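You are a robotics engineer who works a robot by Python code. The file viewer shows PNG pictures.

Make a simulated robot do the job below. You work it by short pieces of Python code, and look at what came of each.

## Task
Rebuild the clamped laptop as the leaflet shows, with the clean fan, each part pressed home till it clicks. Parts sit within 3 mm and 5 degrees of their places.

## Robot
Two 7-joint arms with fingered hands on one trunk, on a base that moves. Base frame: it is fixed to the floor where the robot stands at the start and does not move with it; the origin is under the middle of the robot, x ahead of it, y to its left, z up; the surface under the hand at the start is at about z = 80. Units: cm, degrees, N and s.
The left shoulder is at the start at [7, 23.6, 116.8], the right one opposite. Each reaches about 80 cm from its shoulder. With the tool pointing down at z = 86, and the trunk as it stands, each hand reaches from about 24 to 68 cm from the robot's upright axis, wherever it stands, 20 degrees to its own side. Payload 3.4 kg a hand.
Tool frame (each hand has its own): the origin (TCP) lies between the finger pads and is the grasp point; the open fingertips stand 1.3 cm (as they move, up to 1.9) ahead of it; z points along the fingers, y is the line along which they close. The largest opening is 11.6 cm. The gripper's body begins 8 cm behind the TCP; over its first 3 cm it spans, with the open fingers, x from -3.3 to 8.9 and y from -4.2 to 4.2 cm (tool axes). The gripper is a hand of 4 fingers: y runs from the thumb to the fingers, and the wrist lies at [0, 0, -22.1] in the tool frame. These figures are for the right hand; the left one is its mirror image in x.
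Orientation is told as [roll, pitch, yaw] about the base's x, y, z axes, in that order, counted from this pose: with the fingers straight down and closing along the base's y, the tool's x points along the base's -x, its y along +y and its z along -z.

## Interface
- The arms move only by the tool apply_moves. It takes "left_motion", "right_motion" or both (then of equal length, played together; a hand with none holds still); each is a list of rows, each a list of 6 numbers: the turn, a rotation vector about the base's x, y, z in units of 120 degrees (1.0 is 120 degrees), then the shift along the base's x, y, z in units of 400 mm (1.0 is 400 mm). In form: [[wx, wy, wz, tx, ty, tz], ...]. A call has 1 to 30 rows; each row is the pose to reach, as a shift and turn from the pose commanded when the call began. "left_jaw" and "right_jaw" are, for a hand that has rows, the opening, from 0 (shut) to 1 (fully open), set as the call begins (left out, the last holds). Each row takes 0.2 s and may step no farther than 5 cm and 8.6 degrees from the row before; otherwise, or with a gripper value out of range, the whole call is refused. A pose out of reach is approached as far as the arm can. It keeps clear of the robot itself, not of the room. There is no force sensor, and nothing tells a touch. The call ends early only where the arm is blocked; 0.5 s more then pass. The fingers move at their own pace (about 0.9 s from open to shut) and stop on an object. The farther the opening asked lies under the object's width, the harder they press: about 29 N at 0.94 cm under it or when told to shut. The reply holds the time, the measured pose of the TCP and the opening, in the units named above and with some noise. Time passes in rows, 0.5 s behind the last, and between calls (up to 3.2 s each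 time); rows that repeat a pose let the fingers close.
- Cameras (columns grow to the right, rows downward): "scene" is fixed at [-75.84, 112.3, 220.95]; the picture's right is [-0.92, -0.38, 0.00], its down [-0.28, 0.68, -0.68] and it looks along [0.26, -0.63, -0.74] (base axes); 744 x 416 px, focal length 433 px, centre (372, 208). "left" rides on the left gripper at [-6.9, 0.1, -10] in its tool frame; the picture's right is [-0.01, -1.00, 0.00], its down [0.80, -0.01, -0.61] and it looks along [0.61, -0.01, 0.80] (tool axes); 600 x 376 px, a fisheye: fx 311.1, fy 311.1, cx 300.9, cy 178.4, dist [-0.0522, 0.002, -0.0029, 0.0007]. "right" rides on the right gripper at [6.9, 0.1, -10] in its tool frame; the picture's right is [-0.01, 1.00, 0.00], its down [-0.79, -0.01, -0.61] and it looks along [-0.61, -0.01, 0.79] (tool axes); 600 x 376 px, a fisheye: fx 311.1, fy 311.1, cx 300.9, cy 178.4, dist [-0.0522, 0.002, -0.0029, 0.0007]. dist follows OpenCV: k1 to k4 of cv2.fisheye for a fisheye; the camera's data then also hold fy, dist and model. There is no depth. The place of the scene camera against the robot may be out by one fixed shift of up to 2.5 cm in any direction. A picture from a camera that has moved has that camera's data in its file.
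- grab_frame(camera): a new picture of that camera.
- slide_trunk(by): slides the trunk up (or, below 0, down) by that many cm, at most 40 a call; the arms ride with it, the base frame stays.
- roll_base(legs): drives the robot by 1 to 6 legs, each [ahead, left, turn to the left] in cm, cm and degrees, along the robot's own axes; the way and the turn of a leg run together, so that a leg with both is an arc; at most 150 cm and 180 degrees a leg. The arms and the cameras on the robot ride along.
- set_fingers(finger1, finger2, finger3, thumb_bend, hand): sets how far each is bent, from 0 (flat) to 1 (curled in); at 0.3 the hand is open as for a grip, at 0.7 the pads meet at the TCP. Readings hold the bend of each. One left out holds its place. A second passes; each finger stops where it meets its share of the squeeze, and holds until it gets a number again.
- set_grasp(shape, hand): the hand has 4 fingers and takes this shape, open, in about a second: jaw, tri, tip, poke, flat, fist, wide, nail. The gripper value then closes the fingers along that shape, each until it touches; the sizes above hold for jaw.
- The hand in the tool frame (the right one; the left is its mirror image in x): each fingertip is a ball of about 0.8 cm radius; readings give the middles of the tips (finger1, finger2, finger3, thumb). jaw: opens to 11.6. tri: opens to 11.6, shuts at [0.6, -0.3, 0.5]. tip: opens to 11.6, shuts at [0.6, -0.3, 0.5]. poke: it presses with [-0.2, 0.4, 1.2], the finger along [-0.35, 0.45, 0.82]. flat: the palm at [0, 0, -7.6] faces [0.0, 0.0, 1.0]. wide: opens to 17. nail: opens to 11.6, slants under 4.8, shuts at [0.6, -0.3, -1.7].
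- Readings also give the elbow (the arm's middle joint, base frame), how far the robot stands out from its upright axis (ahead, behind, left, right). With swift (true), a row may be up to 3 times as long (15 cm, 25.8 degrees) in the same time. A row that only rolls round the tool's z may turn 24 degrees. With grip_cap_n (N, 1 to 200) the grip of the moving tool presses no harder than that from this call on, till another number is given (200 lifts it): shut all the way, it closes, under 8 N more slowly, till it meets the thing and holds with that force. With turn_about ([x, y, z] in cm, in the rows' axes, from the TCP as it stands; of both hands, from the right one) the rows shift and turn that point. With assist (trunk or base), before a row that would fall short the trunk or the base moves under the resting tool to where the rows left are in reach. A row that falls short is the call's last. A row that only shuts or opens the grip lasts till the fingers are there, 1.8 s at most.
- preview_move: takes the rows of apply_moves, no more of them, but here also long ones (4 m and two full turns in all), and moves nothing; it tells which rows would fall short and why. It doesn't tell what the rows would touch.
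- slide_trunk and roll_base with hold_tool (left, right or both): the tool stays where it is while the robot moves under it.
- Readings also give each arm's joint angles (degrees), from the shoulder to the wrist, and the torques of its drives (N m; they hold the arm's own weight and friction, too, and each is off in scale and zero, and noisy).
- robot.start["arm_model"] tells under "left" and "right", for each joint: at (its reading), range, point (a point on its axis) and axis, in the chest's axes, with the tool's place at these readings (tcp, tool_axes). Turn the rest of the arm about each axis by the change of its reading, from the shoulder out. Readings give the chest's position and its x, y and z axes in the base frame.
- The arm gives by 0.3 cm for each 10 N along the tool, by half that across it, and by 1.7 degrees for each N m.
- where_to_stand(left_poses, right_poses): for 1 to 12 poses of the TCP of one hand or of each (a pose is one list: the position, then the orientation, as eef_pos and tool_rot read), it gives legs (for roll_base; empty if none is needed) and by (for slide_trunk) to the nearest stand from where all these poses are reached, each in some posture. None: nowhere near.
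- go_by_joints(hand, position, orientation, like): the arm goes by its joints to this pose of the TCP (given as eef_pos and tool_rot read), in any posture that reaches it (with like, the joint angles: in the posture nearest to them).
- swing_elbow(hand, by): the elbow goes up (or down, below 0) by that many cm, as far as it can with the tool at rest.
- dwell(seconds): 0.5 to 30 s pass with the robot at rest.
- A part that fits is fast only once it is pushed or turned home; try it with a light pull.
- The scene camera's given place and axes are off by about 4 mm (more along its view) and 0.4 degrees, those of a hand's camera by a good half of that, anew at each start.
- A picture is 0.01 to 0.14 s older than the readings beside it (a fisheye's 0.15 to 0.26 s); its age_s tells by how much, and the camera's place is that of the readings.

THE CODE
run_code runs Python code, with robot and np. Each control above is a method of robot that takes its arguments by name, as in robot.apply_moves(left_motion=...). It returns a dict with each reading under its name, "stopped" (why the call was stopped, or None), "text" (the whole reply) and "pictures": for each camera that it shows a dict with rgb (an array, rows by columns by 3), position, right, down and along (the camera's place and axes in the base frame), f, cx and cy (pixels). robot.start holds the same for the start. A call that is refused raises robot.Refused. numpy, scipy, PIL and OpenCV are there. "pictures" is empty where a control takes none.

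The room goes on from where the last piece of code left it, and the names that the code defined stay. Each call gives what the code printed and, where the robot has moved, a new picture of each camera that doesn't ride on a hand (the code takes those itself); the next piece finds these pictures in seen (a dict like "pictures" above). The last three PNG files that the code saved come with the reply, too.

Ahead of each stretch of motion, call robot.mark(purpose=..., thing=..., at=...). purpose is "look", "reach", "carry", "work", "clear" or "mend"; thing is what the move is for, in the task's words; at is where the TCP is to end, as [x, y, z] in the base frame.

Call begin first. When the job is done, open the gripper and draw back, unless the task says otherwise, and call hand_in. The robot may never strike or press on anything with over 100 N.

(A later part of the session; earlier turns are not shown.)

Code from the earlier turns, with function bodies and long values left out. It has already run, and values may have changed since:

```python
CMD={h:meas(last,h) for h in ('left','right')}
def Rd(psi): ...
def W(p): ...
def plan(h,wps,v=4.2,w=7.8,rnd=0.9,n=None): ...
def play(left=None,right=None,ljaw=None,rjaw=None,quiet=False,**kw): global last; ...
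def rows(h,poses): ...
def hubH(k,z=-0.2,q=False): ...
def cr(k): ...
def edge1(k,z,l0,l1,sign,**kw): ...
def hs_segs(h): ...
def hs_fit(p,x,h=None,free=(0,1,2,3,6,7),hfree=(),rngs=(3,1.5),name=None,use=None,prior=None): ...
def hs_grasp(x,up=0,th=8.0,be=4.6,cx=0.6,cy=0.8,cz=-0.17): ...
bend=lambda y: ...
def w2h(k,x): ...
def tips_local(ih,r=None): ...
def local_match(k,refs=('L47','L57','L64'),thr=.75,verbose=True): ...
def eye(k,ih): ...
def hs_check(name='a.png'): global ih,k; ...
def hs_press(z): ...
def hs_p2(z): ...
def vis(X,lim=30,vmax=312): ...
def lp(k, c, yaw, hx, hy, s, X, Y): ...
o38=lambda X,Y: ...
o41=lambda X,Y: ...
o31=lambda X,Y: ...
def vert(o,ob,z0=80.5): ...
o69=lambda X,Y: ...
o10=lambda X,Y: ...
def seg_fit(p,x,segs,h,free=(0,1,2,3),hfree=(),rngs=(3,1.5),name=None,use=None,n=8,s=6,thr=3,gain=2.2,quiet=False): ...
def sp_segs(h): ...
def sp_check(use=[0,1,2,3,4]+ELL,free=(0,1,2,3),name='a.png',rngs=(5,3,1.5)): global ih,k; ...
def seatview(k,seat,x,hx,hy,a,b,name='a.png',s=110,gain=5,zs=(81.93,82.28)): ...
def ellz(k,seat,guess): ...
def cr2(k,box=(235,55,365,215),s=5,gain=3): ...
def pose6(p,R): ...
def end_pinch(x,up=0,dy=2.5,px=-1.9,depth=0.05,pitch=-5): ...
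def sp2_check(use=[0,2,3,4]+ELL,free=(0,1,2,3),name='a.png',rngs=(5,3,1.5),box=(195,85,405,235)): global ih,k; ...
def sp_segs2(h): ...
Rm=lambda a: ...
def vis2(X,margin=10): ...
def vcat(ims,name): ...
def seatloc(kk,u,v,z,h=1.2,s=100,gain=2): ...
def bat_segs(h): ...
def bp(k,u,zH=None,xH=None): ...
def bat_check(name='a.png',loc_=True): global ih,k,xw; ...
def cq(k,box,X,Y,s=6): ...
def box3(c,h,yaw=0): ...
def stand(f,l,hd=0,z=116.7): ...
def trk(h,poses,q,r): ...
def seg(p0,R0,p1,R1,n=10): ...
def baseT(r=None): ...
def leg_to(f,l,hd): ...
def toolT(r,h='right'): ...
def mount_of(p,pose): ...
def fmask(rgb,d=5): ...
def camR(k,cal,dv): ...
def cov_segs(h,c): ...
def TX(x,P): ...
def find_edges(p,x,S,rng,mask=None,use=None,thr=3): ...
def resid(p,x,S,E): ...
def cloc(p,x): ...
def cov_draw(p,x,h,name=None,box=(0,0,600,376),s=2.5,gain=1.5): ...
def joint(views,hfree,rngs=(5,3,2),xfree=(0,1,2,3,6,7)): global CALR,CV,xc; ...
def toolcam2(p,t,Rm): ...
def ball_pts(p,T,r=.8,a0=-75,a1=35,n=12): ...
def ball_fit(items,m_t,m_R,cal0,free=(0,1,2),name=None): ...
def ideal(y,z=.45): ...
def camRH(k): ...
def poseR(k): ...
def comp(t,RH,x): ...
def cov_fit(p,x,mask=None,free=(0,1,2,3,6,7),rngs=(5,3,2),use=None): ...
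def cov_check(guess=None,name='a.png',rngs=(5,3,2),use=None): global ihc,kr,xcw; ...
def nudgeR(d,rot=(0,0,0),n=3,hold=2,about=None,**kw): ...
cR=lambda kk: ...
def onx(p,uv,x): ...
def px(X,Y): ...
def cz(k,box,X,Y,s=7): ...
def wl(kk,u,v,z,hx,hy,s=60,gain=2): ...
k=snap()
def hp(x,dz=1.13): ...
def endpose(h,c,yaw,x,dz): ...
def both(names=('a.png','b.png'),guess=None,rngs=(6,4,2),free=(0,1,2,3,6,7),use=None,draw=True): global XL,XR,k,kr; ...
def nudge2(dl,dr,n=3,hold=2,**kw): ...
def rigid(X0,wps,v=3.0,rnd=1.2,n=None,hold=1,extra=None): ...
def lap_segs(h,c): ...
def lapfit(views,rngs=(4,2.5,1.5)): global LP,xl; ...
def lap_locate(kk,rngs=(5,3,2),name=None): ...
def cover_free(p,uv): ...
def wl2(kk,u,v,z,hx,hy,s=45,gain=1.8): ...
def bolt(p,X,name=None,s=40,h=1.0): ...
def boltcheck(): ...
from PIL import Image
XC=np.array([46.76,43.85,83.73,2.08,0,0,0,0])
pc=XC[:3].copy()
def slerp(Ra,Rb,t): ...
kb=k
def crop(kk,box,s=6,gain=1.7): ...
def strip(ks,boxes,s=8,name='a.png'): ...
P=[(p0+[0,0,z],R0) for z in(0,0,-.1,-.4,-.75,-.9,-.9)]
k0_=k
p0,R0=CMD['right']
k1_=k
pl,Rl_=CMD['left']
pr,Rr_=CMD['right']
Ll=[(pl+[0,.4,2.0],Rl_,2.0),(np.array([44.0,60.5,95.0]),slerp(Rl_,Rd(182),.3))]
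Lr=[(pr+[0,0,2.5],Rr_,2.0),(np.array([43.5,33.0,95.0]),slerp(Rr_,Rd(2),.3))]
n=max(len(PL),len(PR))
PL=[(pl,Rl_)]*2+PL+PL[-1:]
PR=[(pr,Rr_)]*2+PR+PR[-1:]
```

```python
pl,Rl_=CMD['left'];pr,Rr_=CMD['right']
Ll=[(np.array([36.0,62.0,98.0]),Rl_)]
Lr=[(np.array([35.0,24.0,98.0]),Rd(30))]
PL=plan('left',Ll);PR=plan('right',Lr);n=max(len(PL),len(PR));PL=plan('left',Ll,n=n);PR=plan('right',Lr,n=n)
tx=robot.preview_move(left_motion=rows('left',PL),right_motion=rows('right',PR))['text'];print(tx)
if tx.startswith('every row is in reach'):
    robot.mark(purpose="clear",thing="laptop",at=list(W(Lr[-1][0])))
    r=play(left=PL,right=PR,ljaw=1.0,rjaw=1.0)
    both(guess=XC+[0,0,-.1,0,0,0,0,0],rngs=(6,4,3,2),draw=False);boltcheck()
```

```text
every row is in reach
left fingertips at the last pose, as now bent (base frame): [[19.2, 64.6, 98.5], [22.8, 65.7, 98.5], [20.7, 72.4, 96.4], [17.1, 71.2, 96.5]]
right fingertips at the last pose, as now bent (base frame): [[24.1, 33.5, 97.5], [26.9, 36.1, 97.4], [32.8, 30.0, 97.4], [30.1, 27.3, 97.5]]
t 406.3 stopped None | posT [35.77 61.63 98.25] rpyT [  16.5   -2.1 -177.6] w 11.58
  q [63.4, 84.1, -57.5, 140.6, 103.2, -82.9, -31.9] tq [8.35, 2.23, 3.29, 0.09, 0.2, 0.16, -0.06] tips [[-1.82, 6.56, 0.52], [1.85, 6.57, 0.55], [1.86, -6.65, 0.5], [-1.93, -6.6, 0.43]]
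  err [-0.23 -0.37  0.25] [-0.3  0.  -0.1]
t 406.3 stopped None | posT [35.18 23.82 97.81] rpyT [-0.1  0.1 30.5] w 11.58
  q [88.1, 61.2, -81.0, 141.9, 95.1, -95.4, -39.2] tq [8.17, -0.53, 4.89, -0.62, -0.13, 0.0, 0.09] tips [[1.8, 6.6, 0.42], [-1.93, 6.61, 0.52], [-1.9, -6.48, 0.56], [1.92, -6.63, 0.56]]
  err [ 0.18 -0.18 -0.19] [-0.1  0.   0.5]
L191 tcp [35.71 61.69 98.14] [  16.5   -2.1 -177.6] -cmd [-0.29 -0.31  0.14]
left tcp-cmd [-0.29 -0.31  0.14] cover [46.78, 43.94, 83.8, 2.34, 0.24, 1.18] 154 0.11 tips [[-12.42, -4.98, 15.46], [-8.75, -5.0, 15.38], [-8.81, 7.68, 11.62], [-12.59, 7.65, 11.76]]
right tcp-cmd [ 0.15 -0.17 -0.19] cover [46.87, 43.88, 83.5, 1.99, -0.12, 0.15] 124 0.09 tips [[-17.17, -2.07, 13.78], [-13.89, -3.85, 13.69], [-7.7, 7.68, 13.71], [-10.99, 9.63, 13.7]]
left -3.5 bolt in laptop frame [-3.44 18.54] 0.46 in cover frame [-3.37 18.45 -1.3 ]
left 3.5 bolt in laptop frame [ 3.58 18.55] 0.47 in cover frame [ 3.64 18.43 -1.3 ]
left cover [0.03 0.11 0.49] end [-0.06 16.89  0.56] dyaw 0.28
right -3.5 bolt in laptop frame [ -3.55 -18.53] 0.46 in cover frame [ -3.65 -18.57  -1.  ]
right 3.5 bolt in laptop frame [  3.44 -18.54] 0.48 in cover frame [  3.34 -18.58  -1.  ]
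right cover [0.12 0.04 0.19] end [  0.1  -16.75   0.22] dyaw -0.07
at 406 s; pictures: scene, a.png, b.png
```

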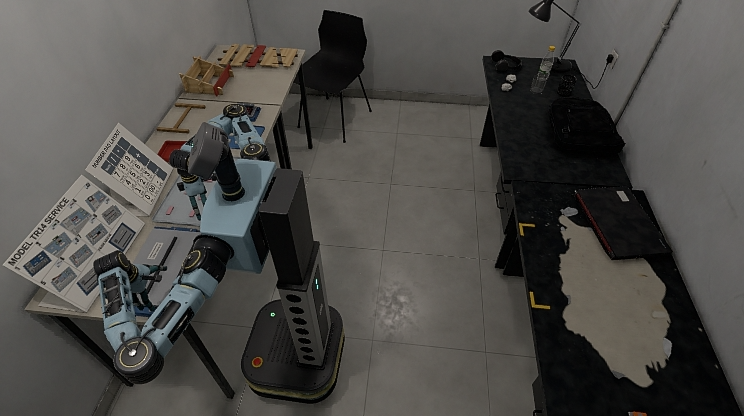

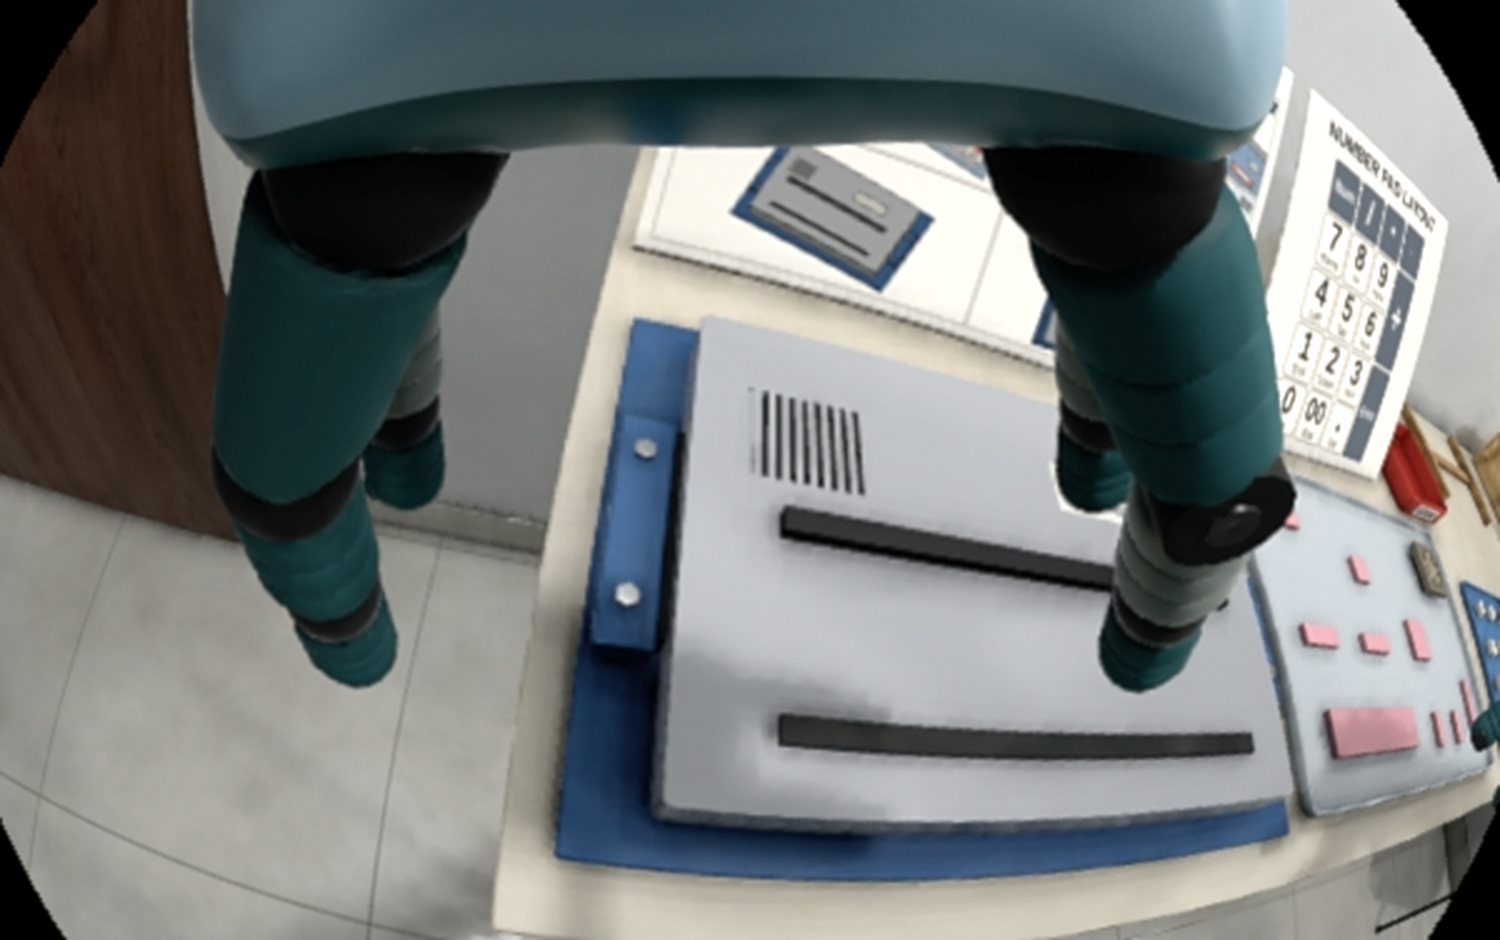

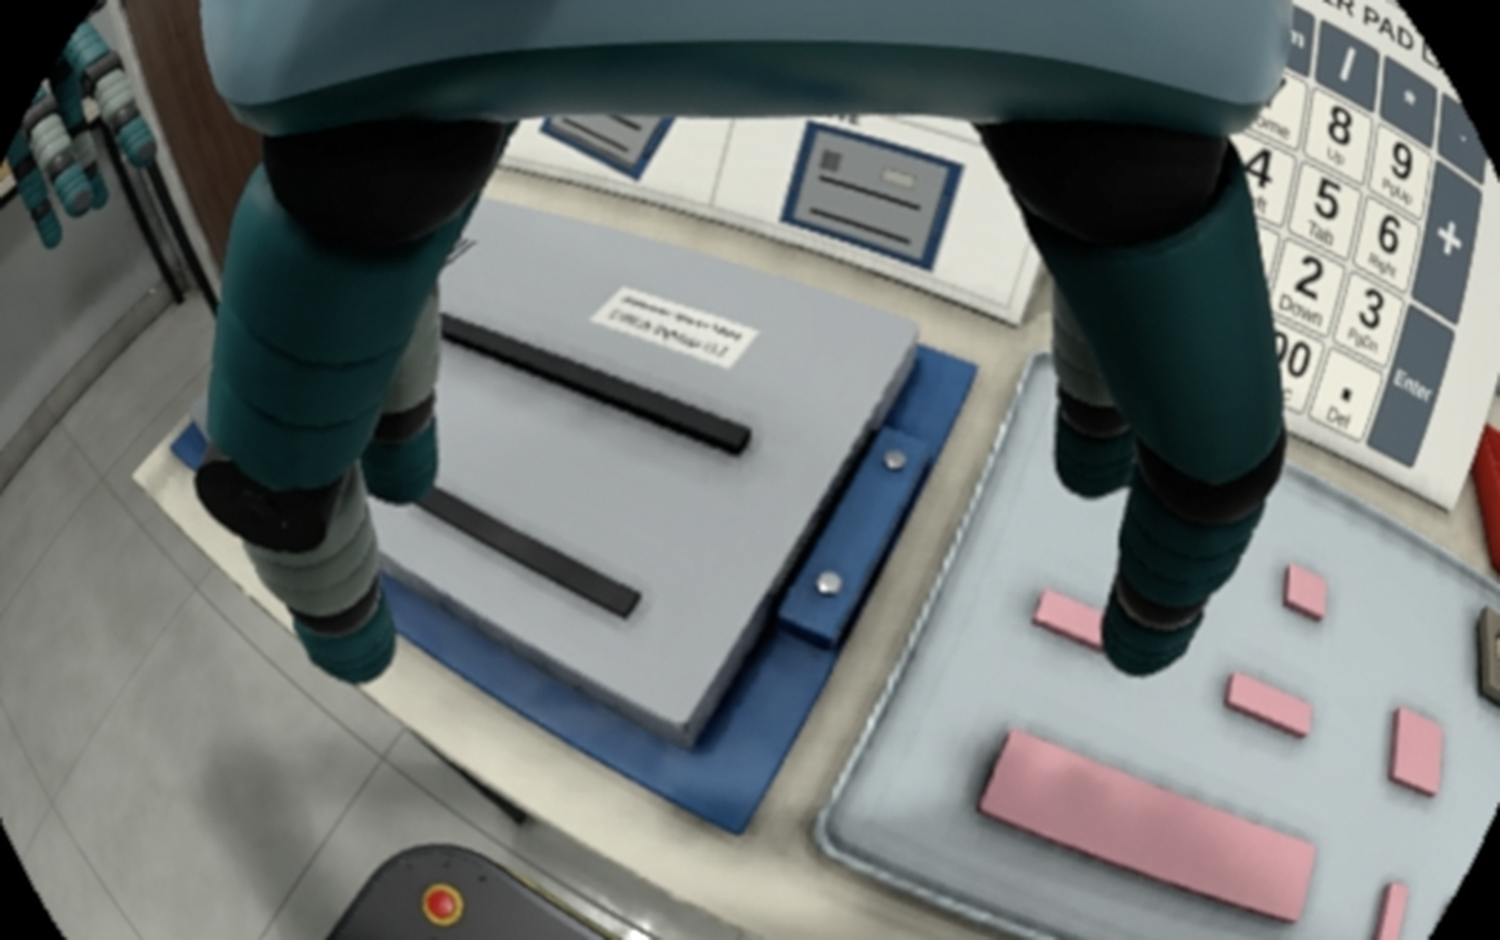

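```python
s0=robot.start['pictures']['scene']['rgb'];s1=np.mean([robot.grab_frame(camera='scene')['pictures']['scene']['rgb'].astype(float) for _ in range(4)],0)
A=[Image.fromarray((np.array(s,float)[30:350,0:320]*1.5).clip(0,255).astype(np.uint8)).resize((960,960),Image.LANCZOS) for s in(s0,s1)]
I=Image.new('RGB',(1926,960));I.paste(A[0],(0,0));I.paste(A[1],(966,0));I.save('a.png')
A=[crop(kr,(215,230,330,320),7),crop(k,(245,275,360,365),7)]
I=Image.new('RGB',(1620,630));I.paste(A[0],(0,0));I.paste(A[1],(815,0));I.save('b.png')
```

```text
at 406 s; pictures: a.png, b.png
```

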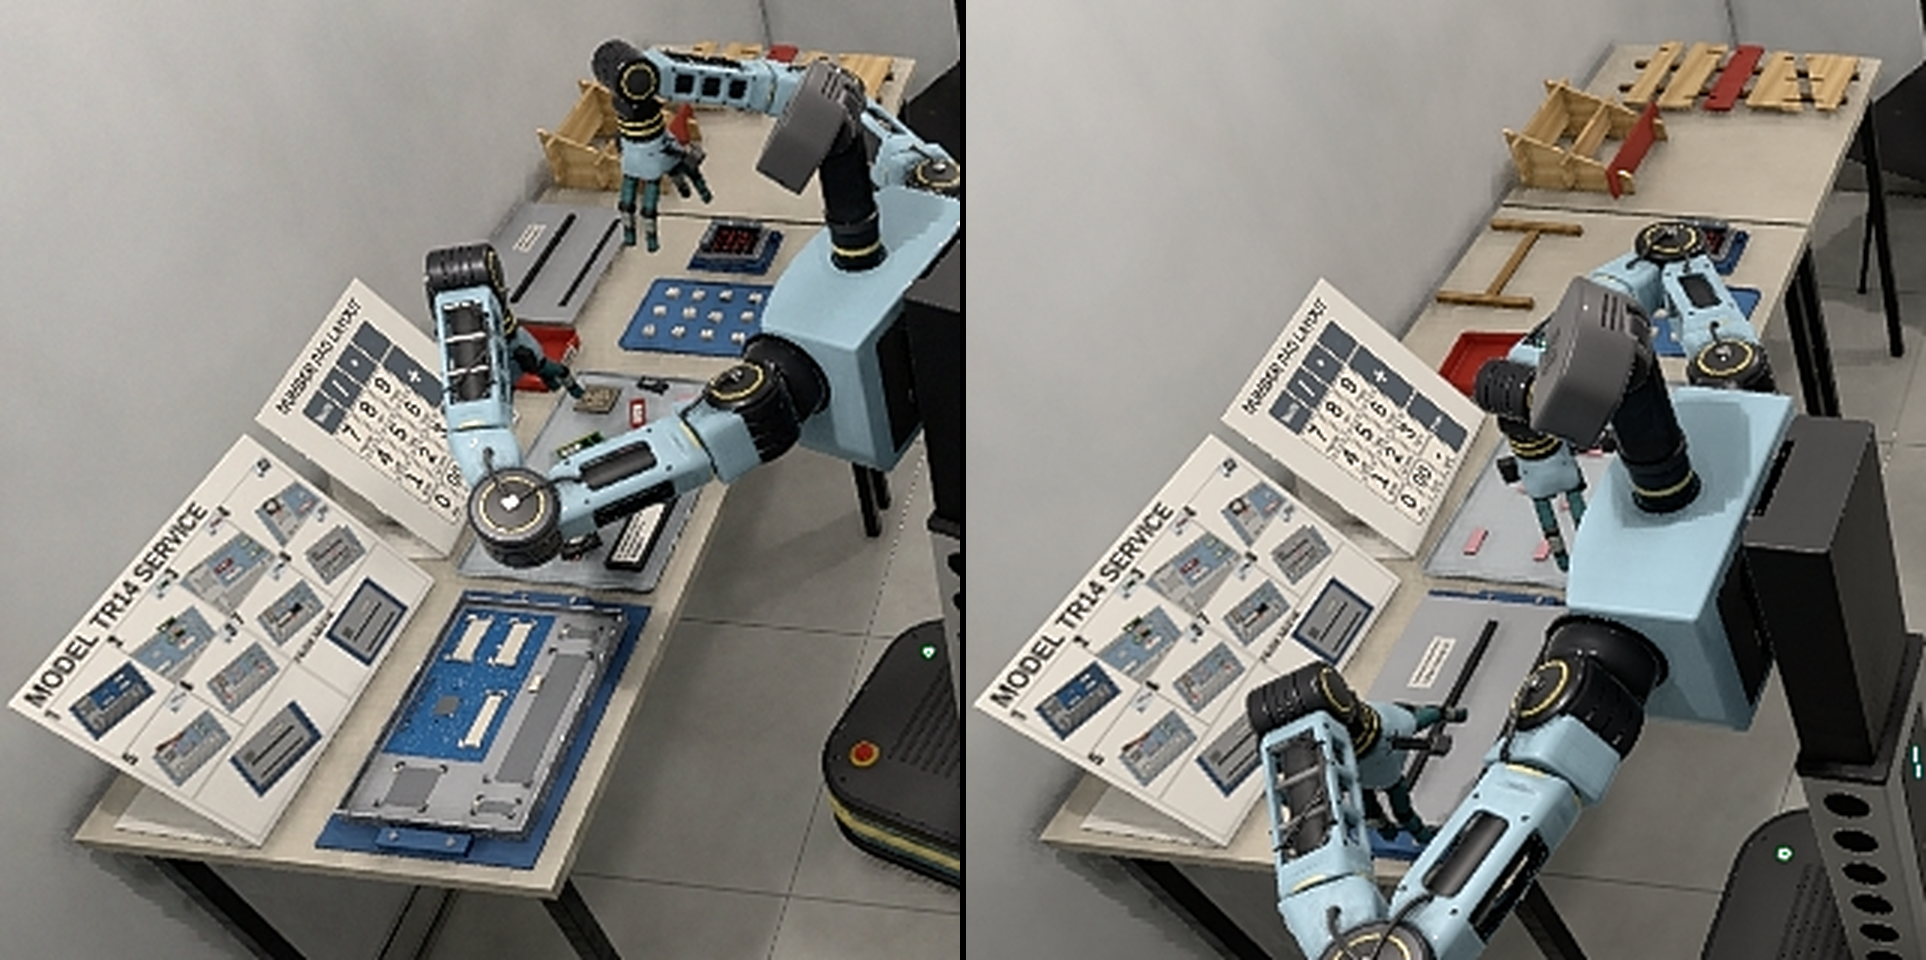

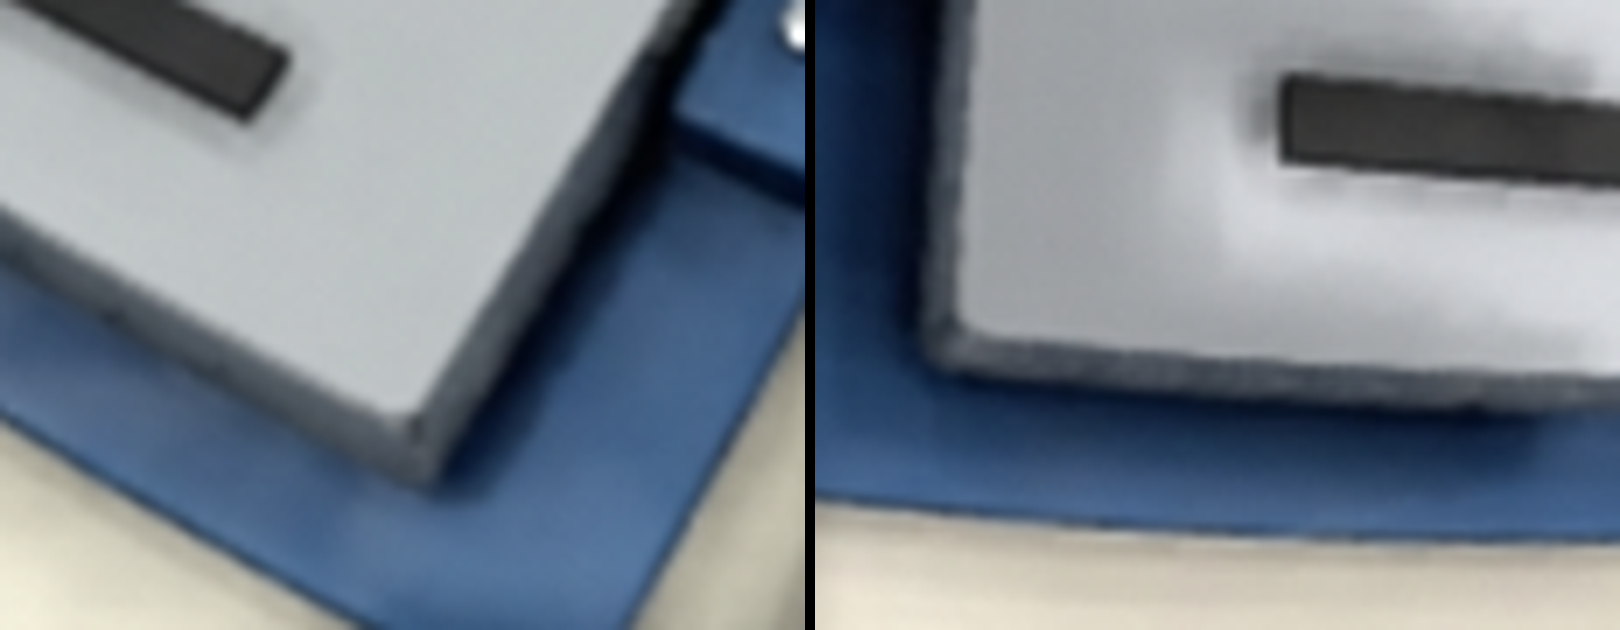

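Request:
hand_in()

```text
Handed in.
```

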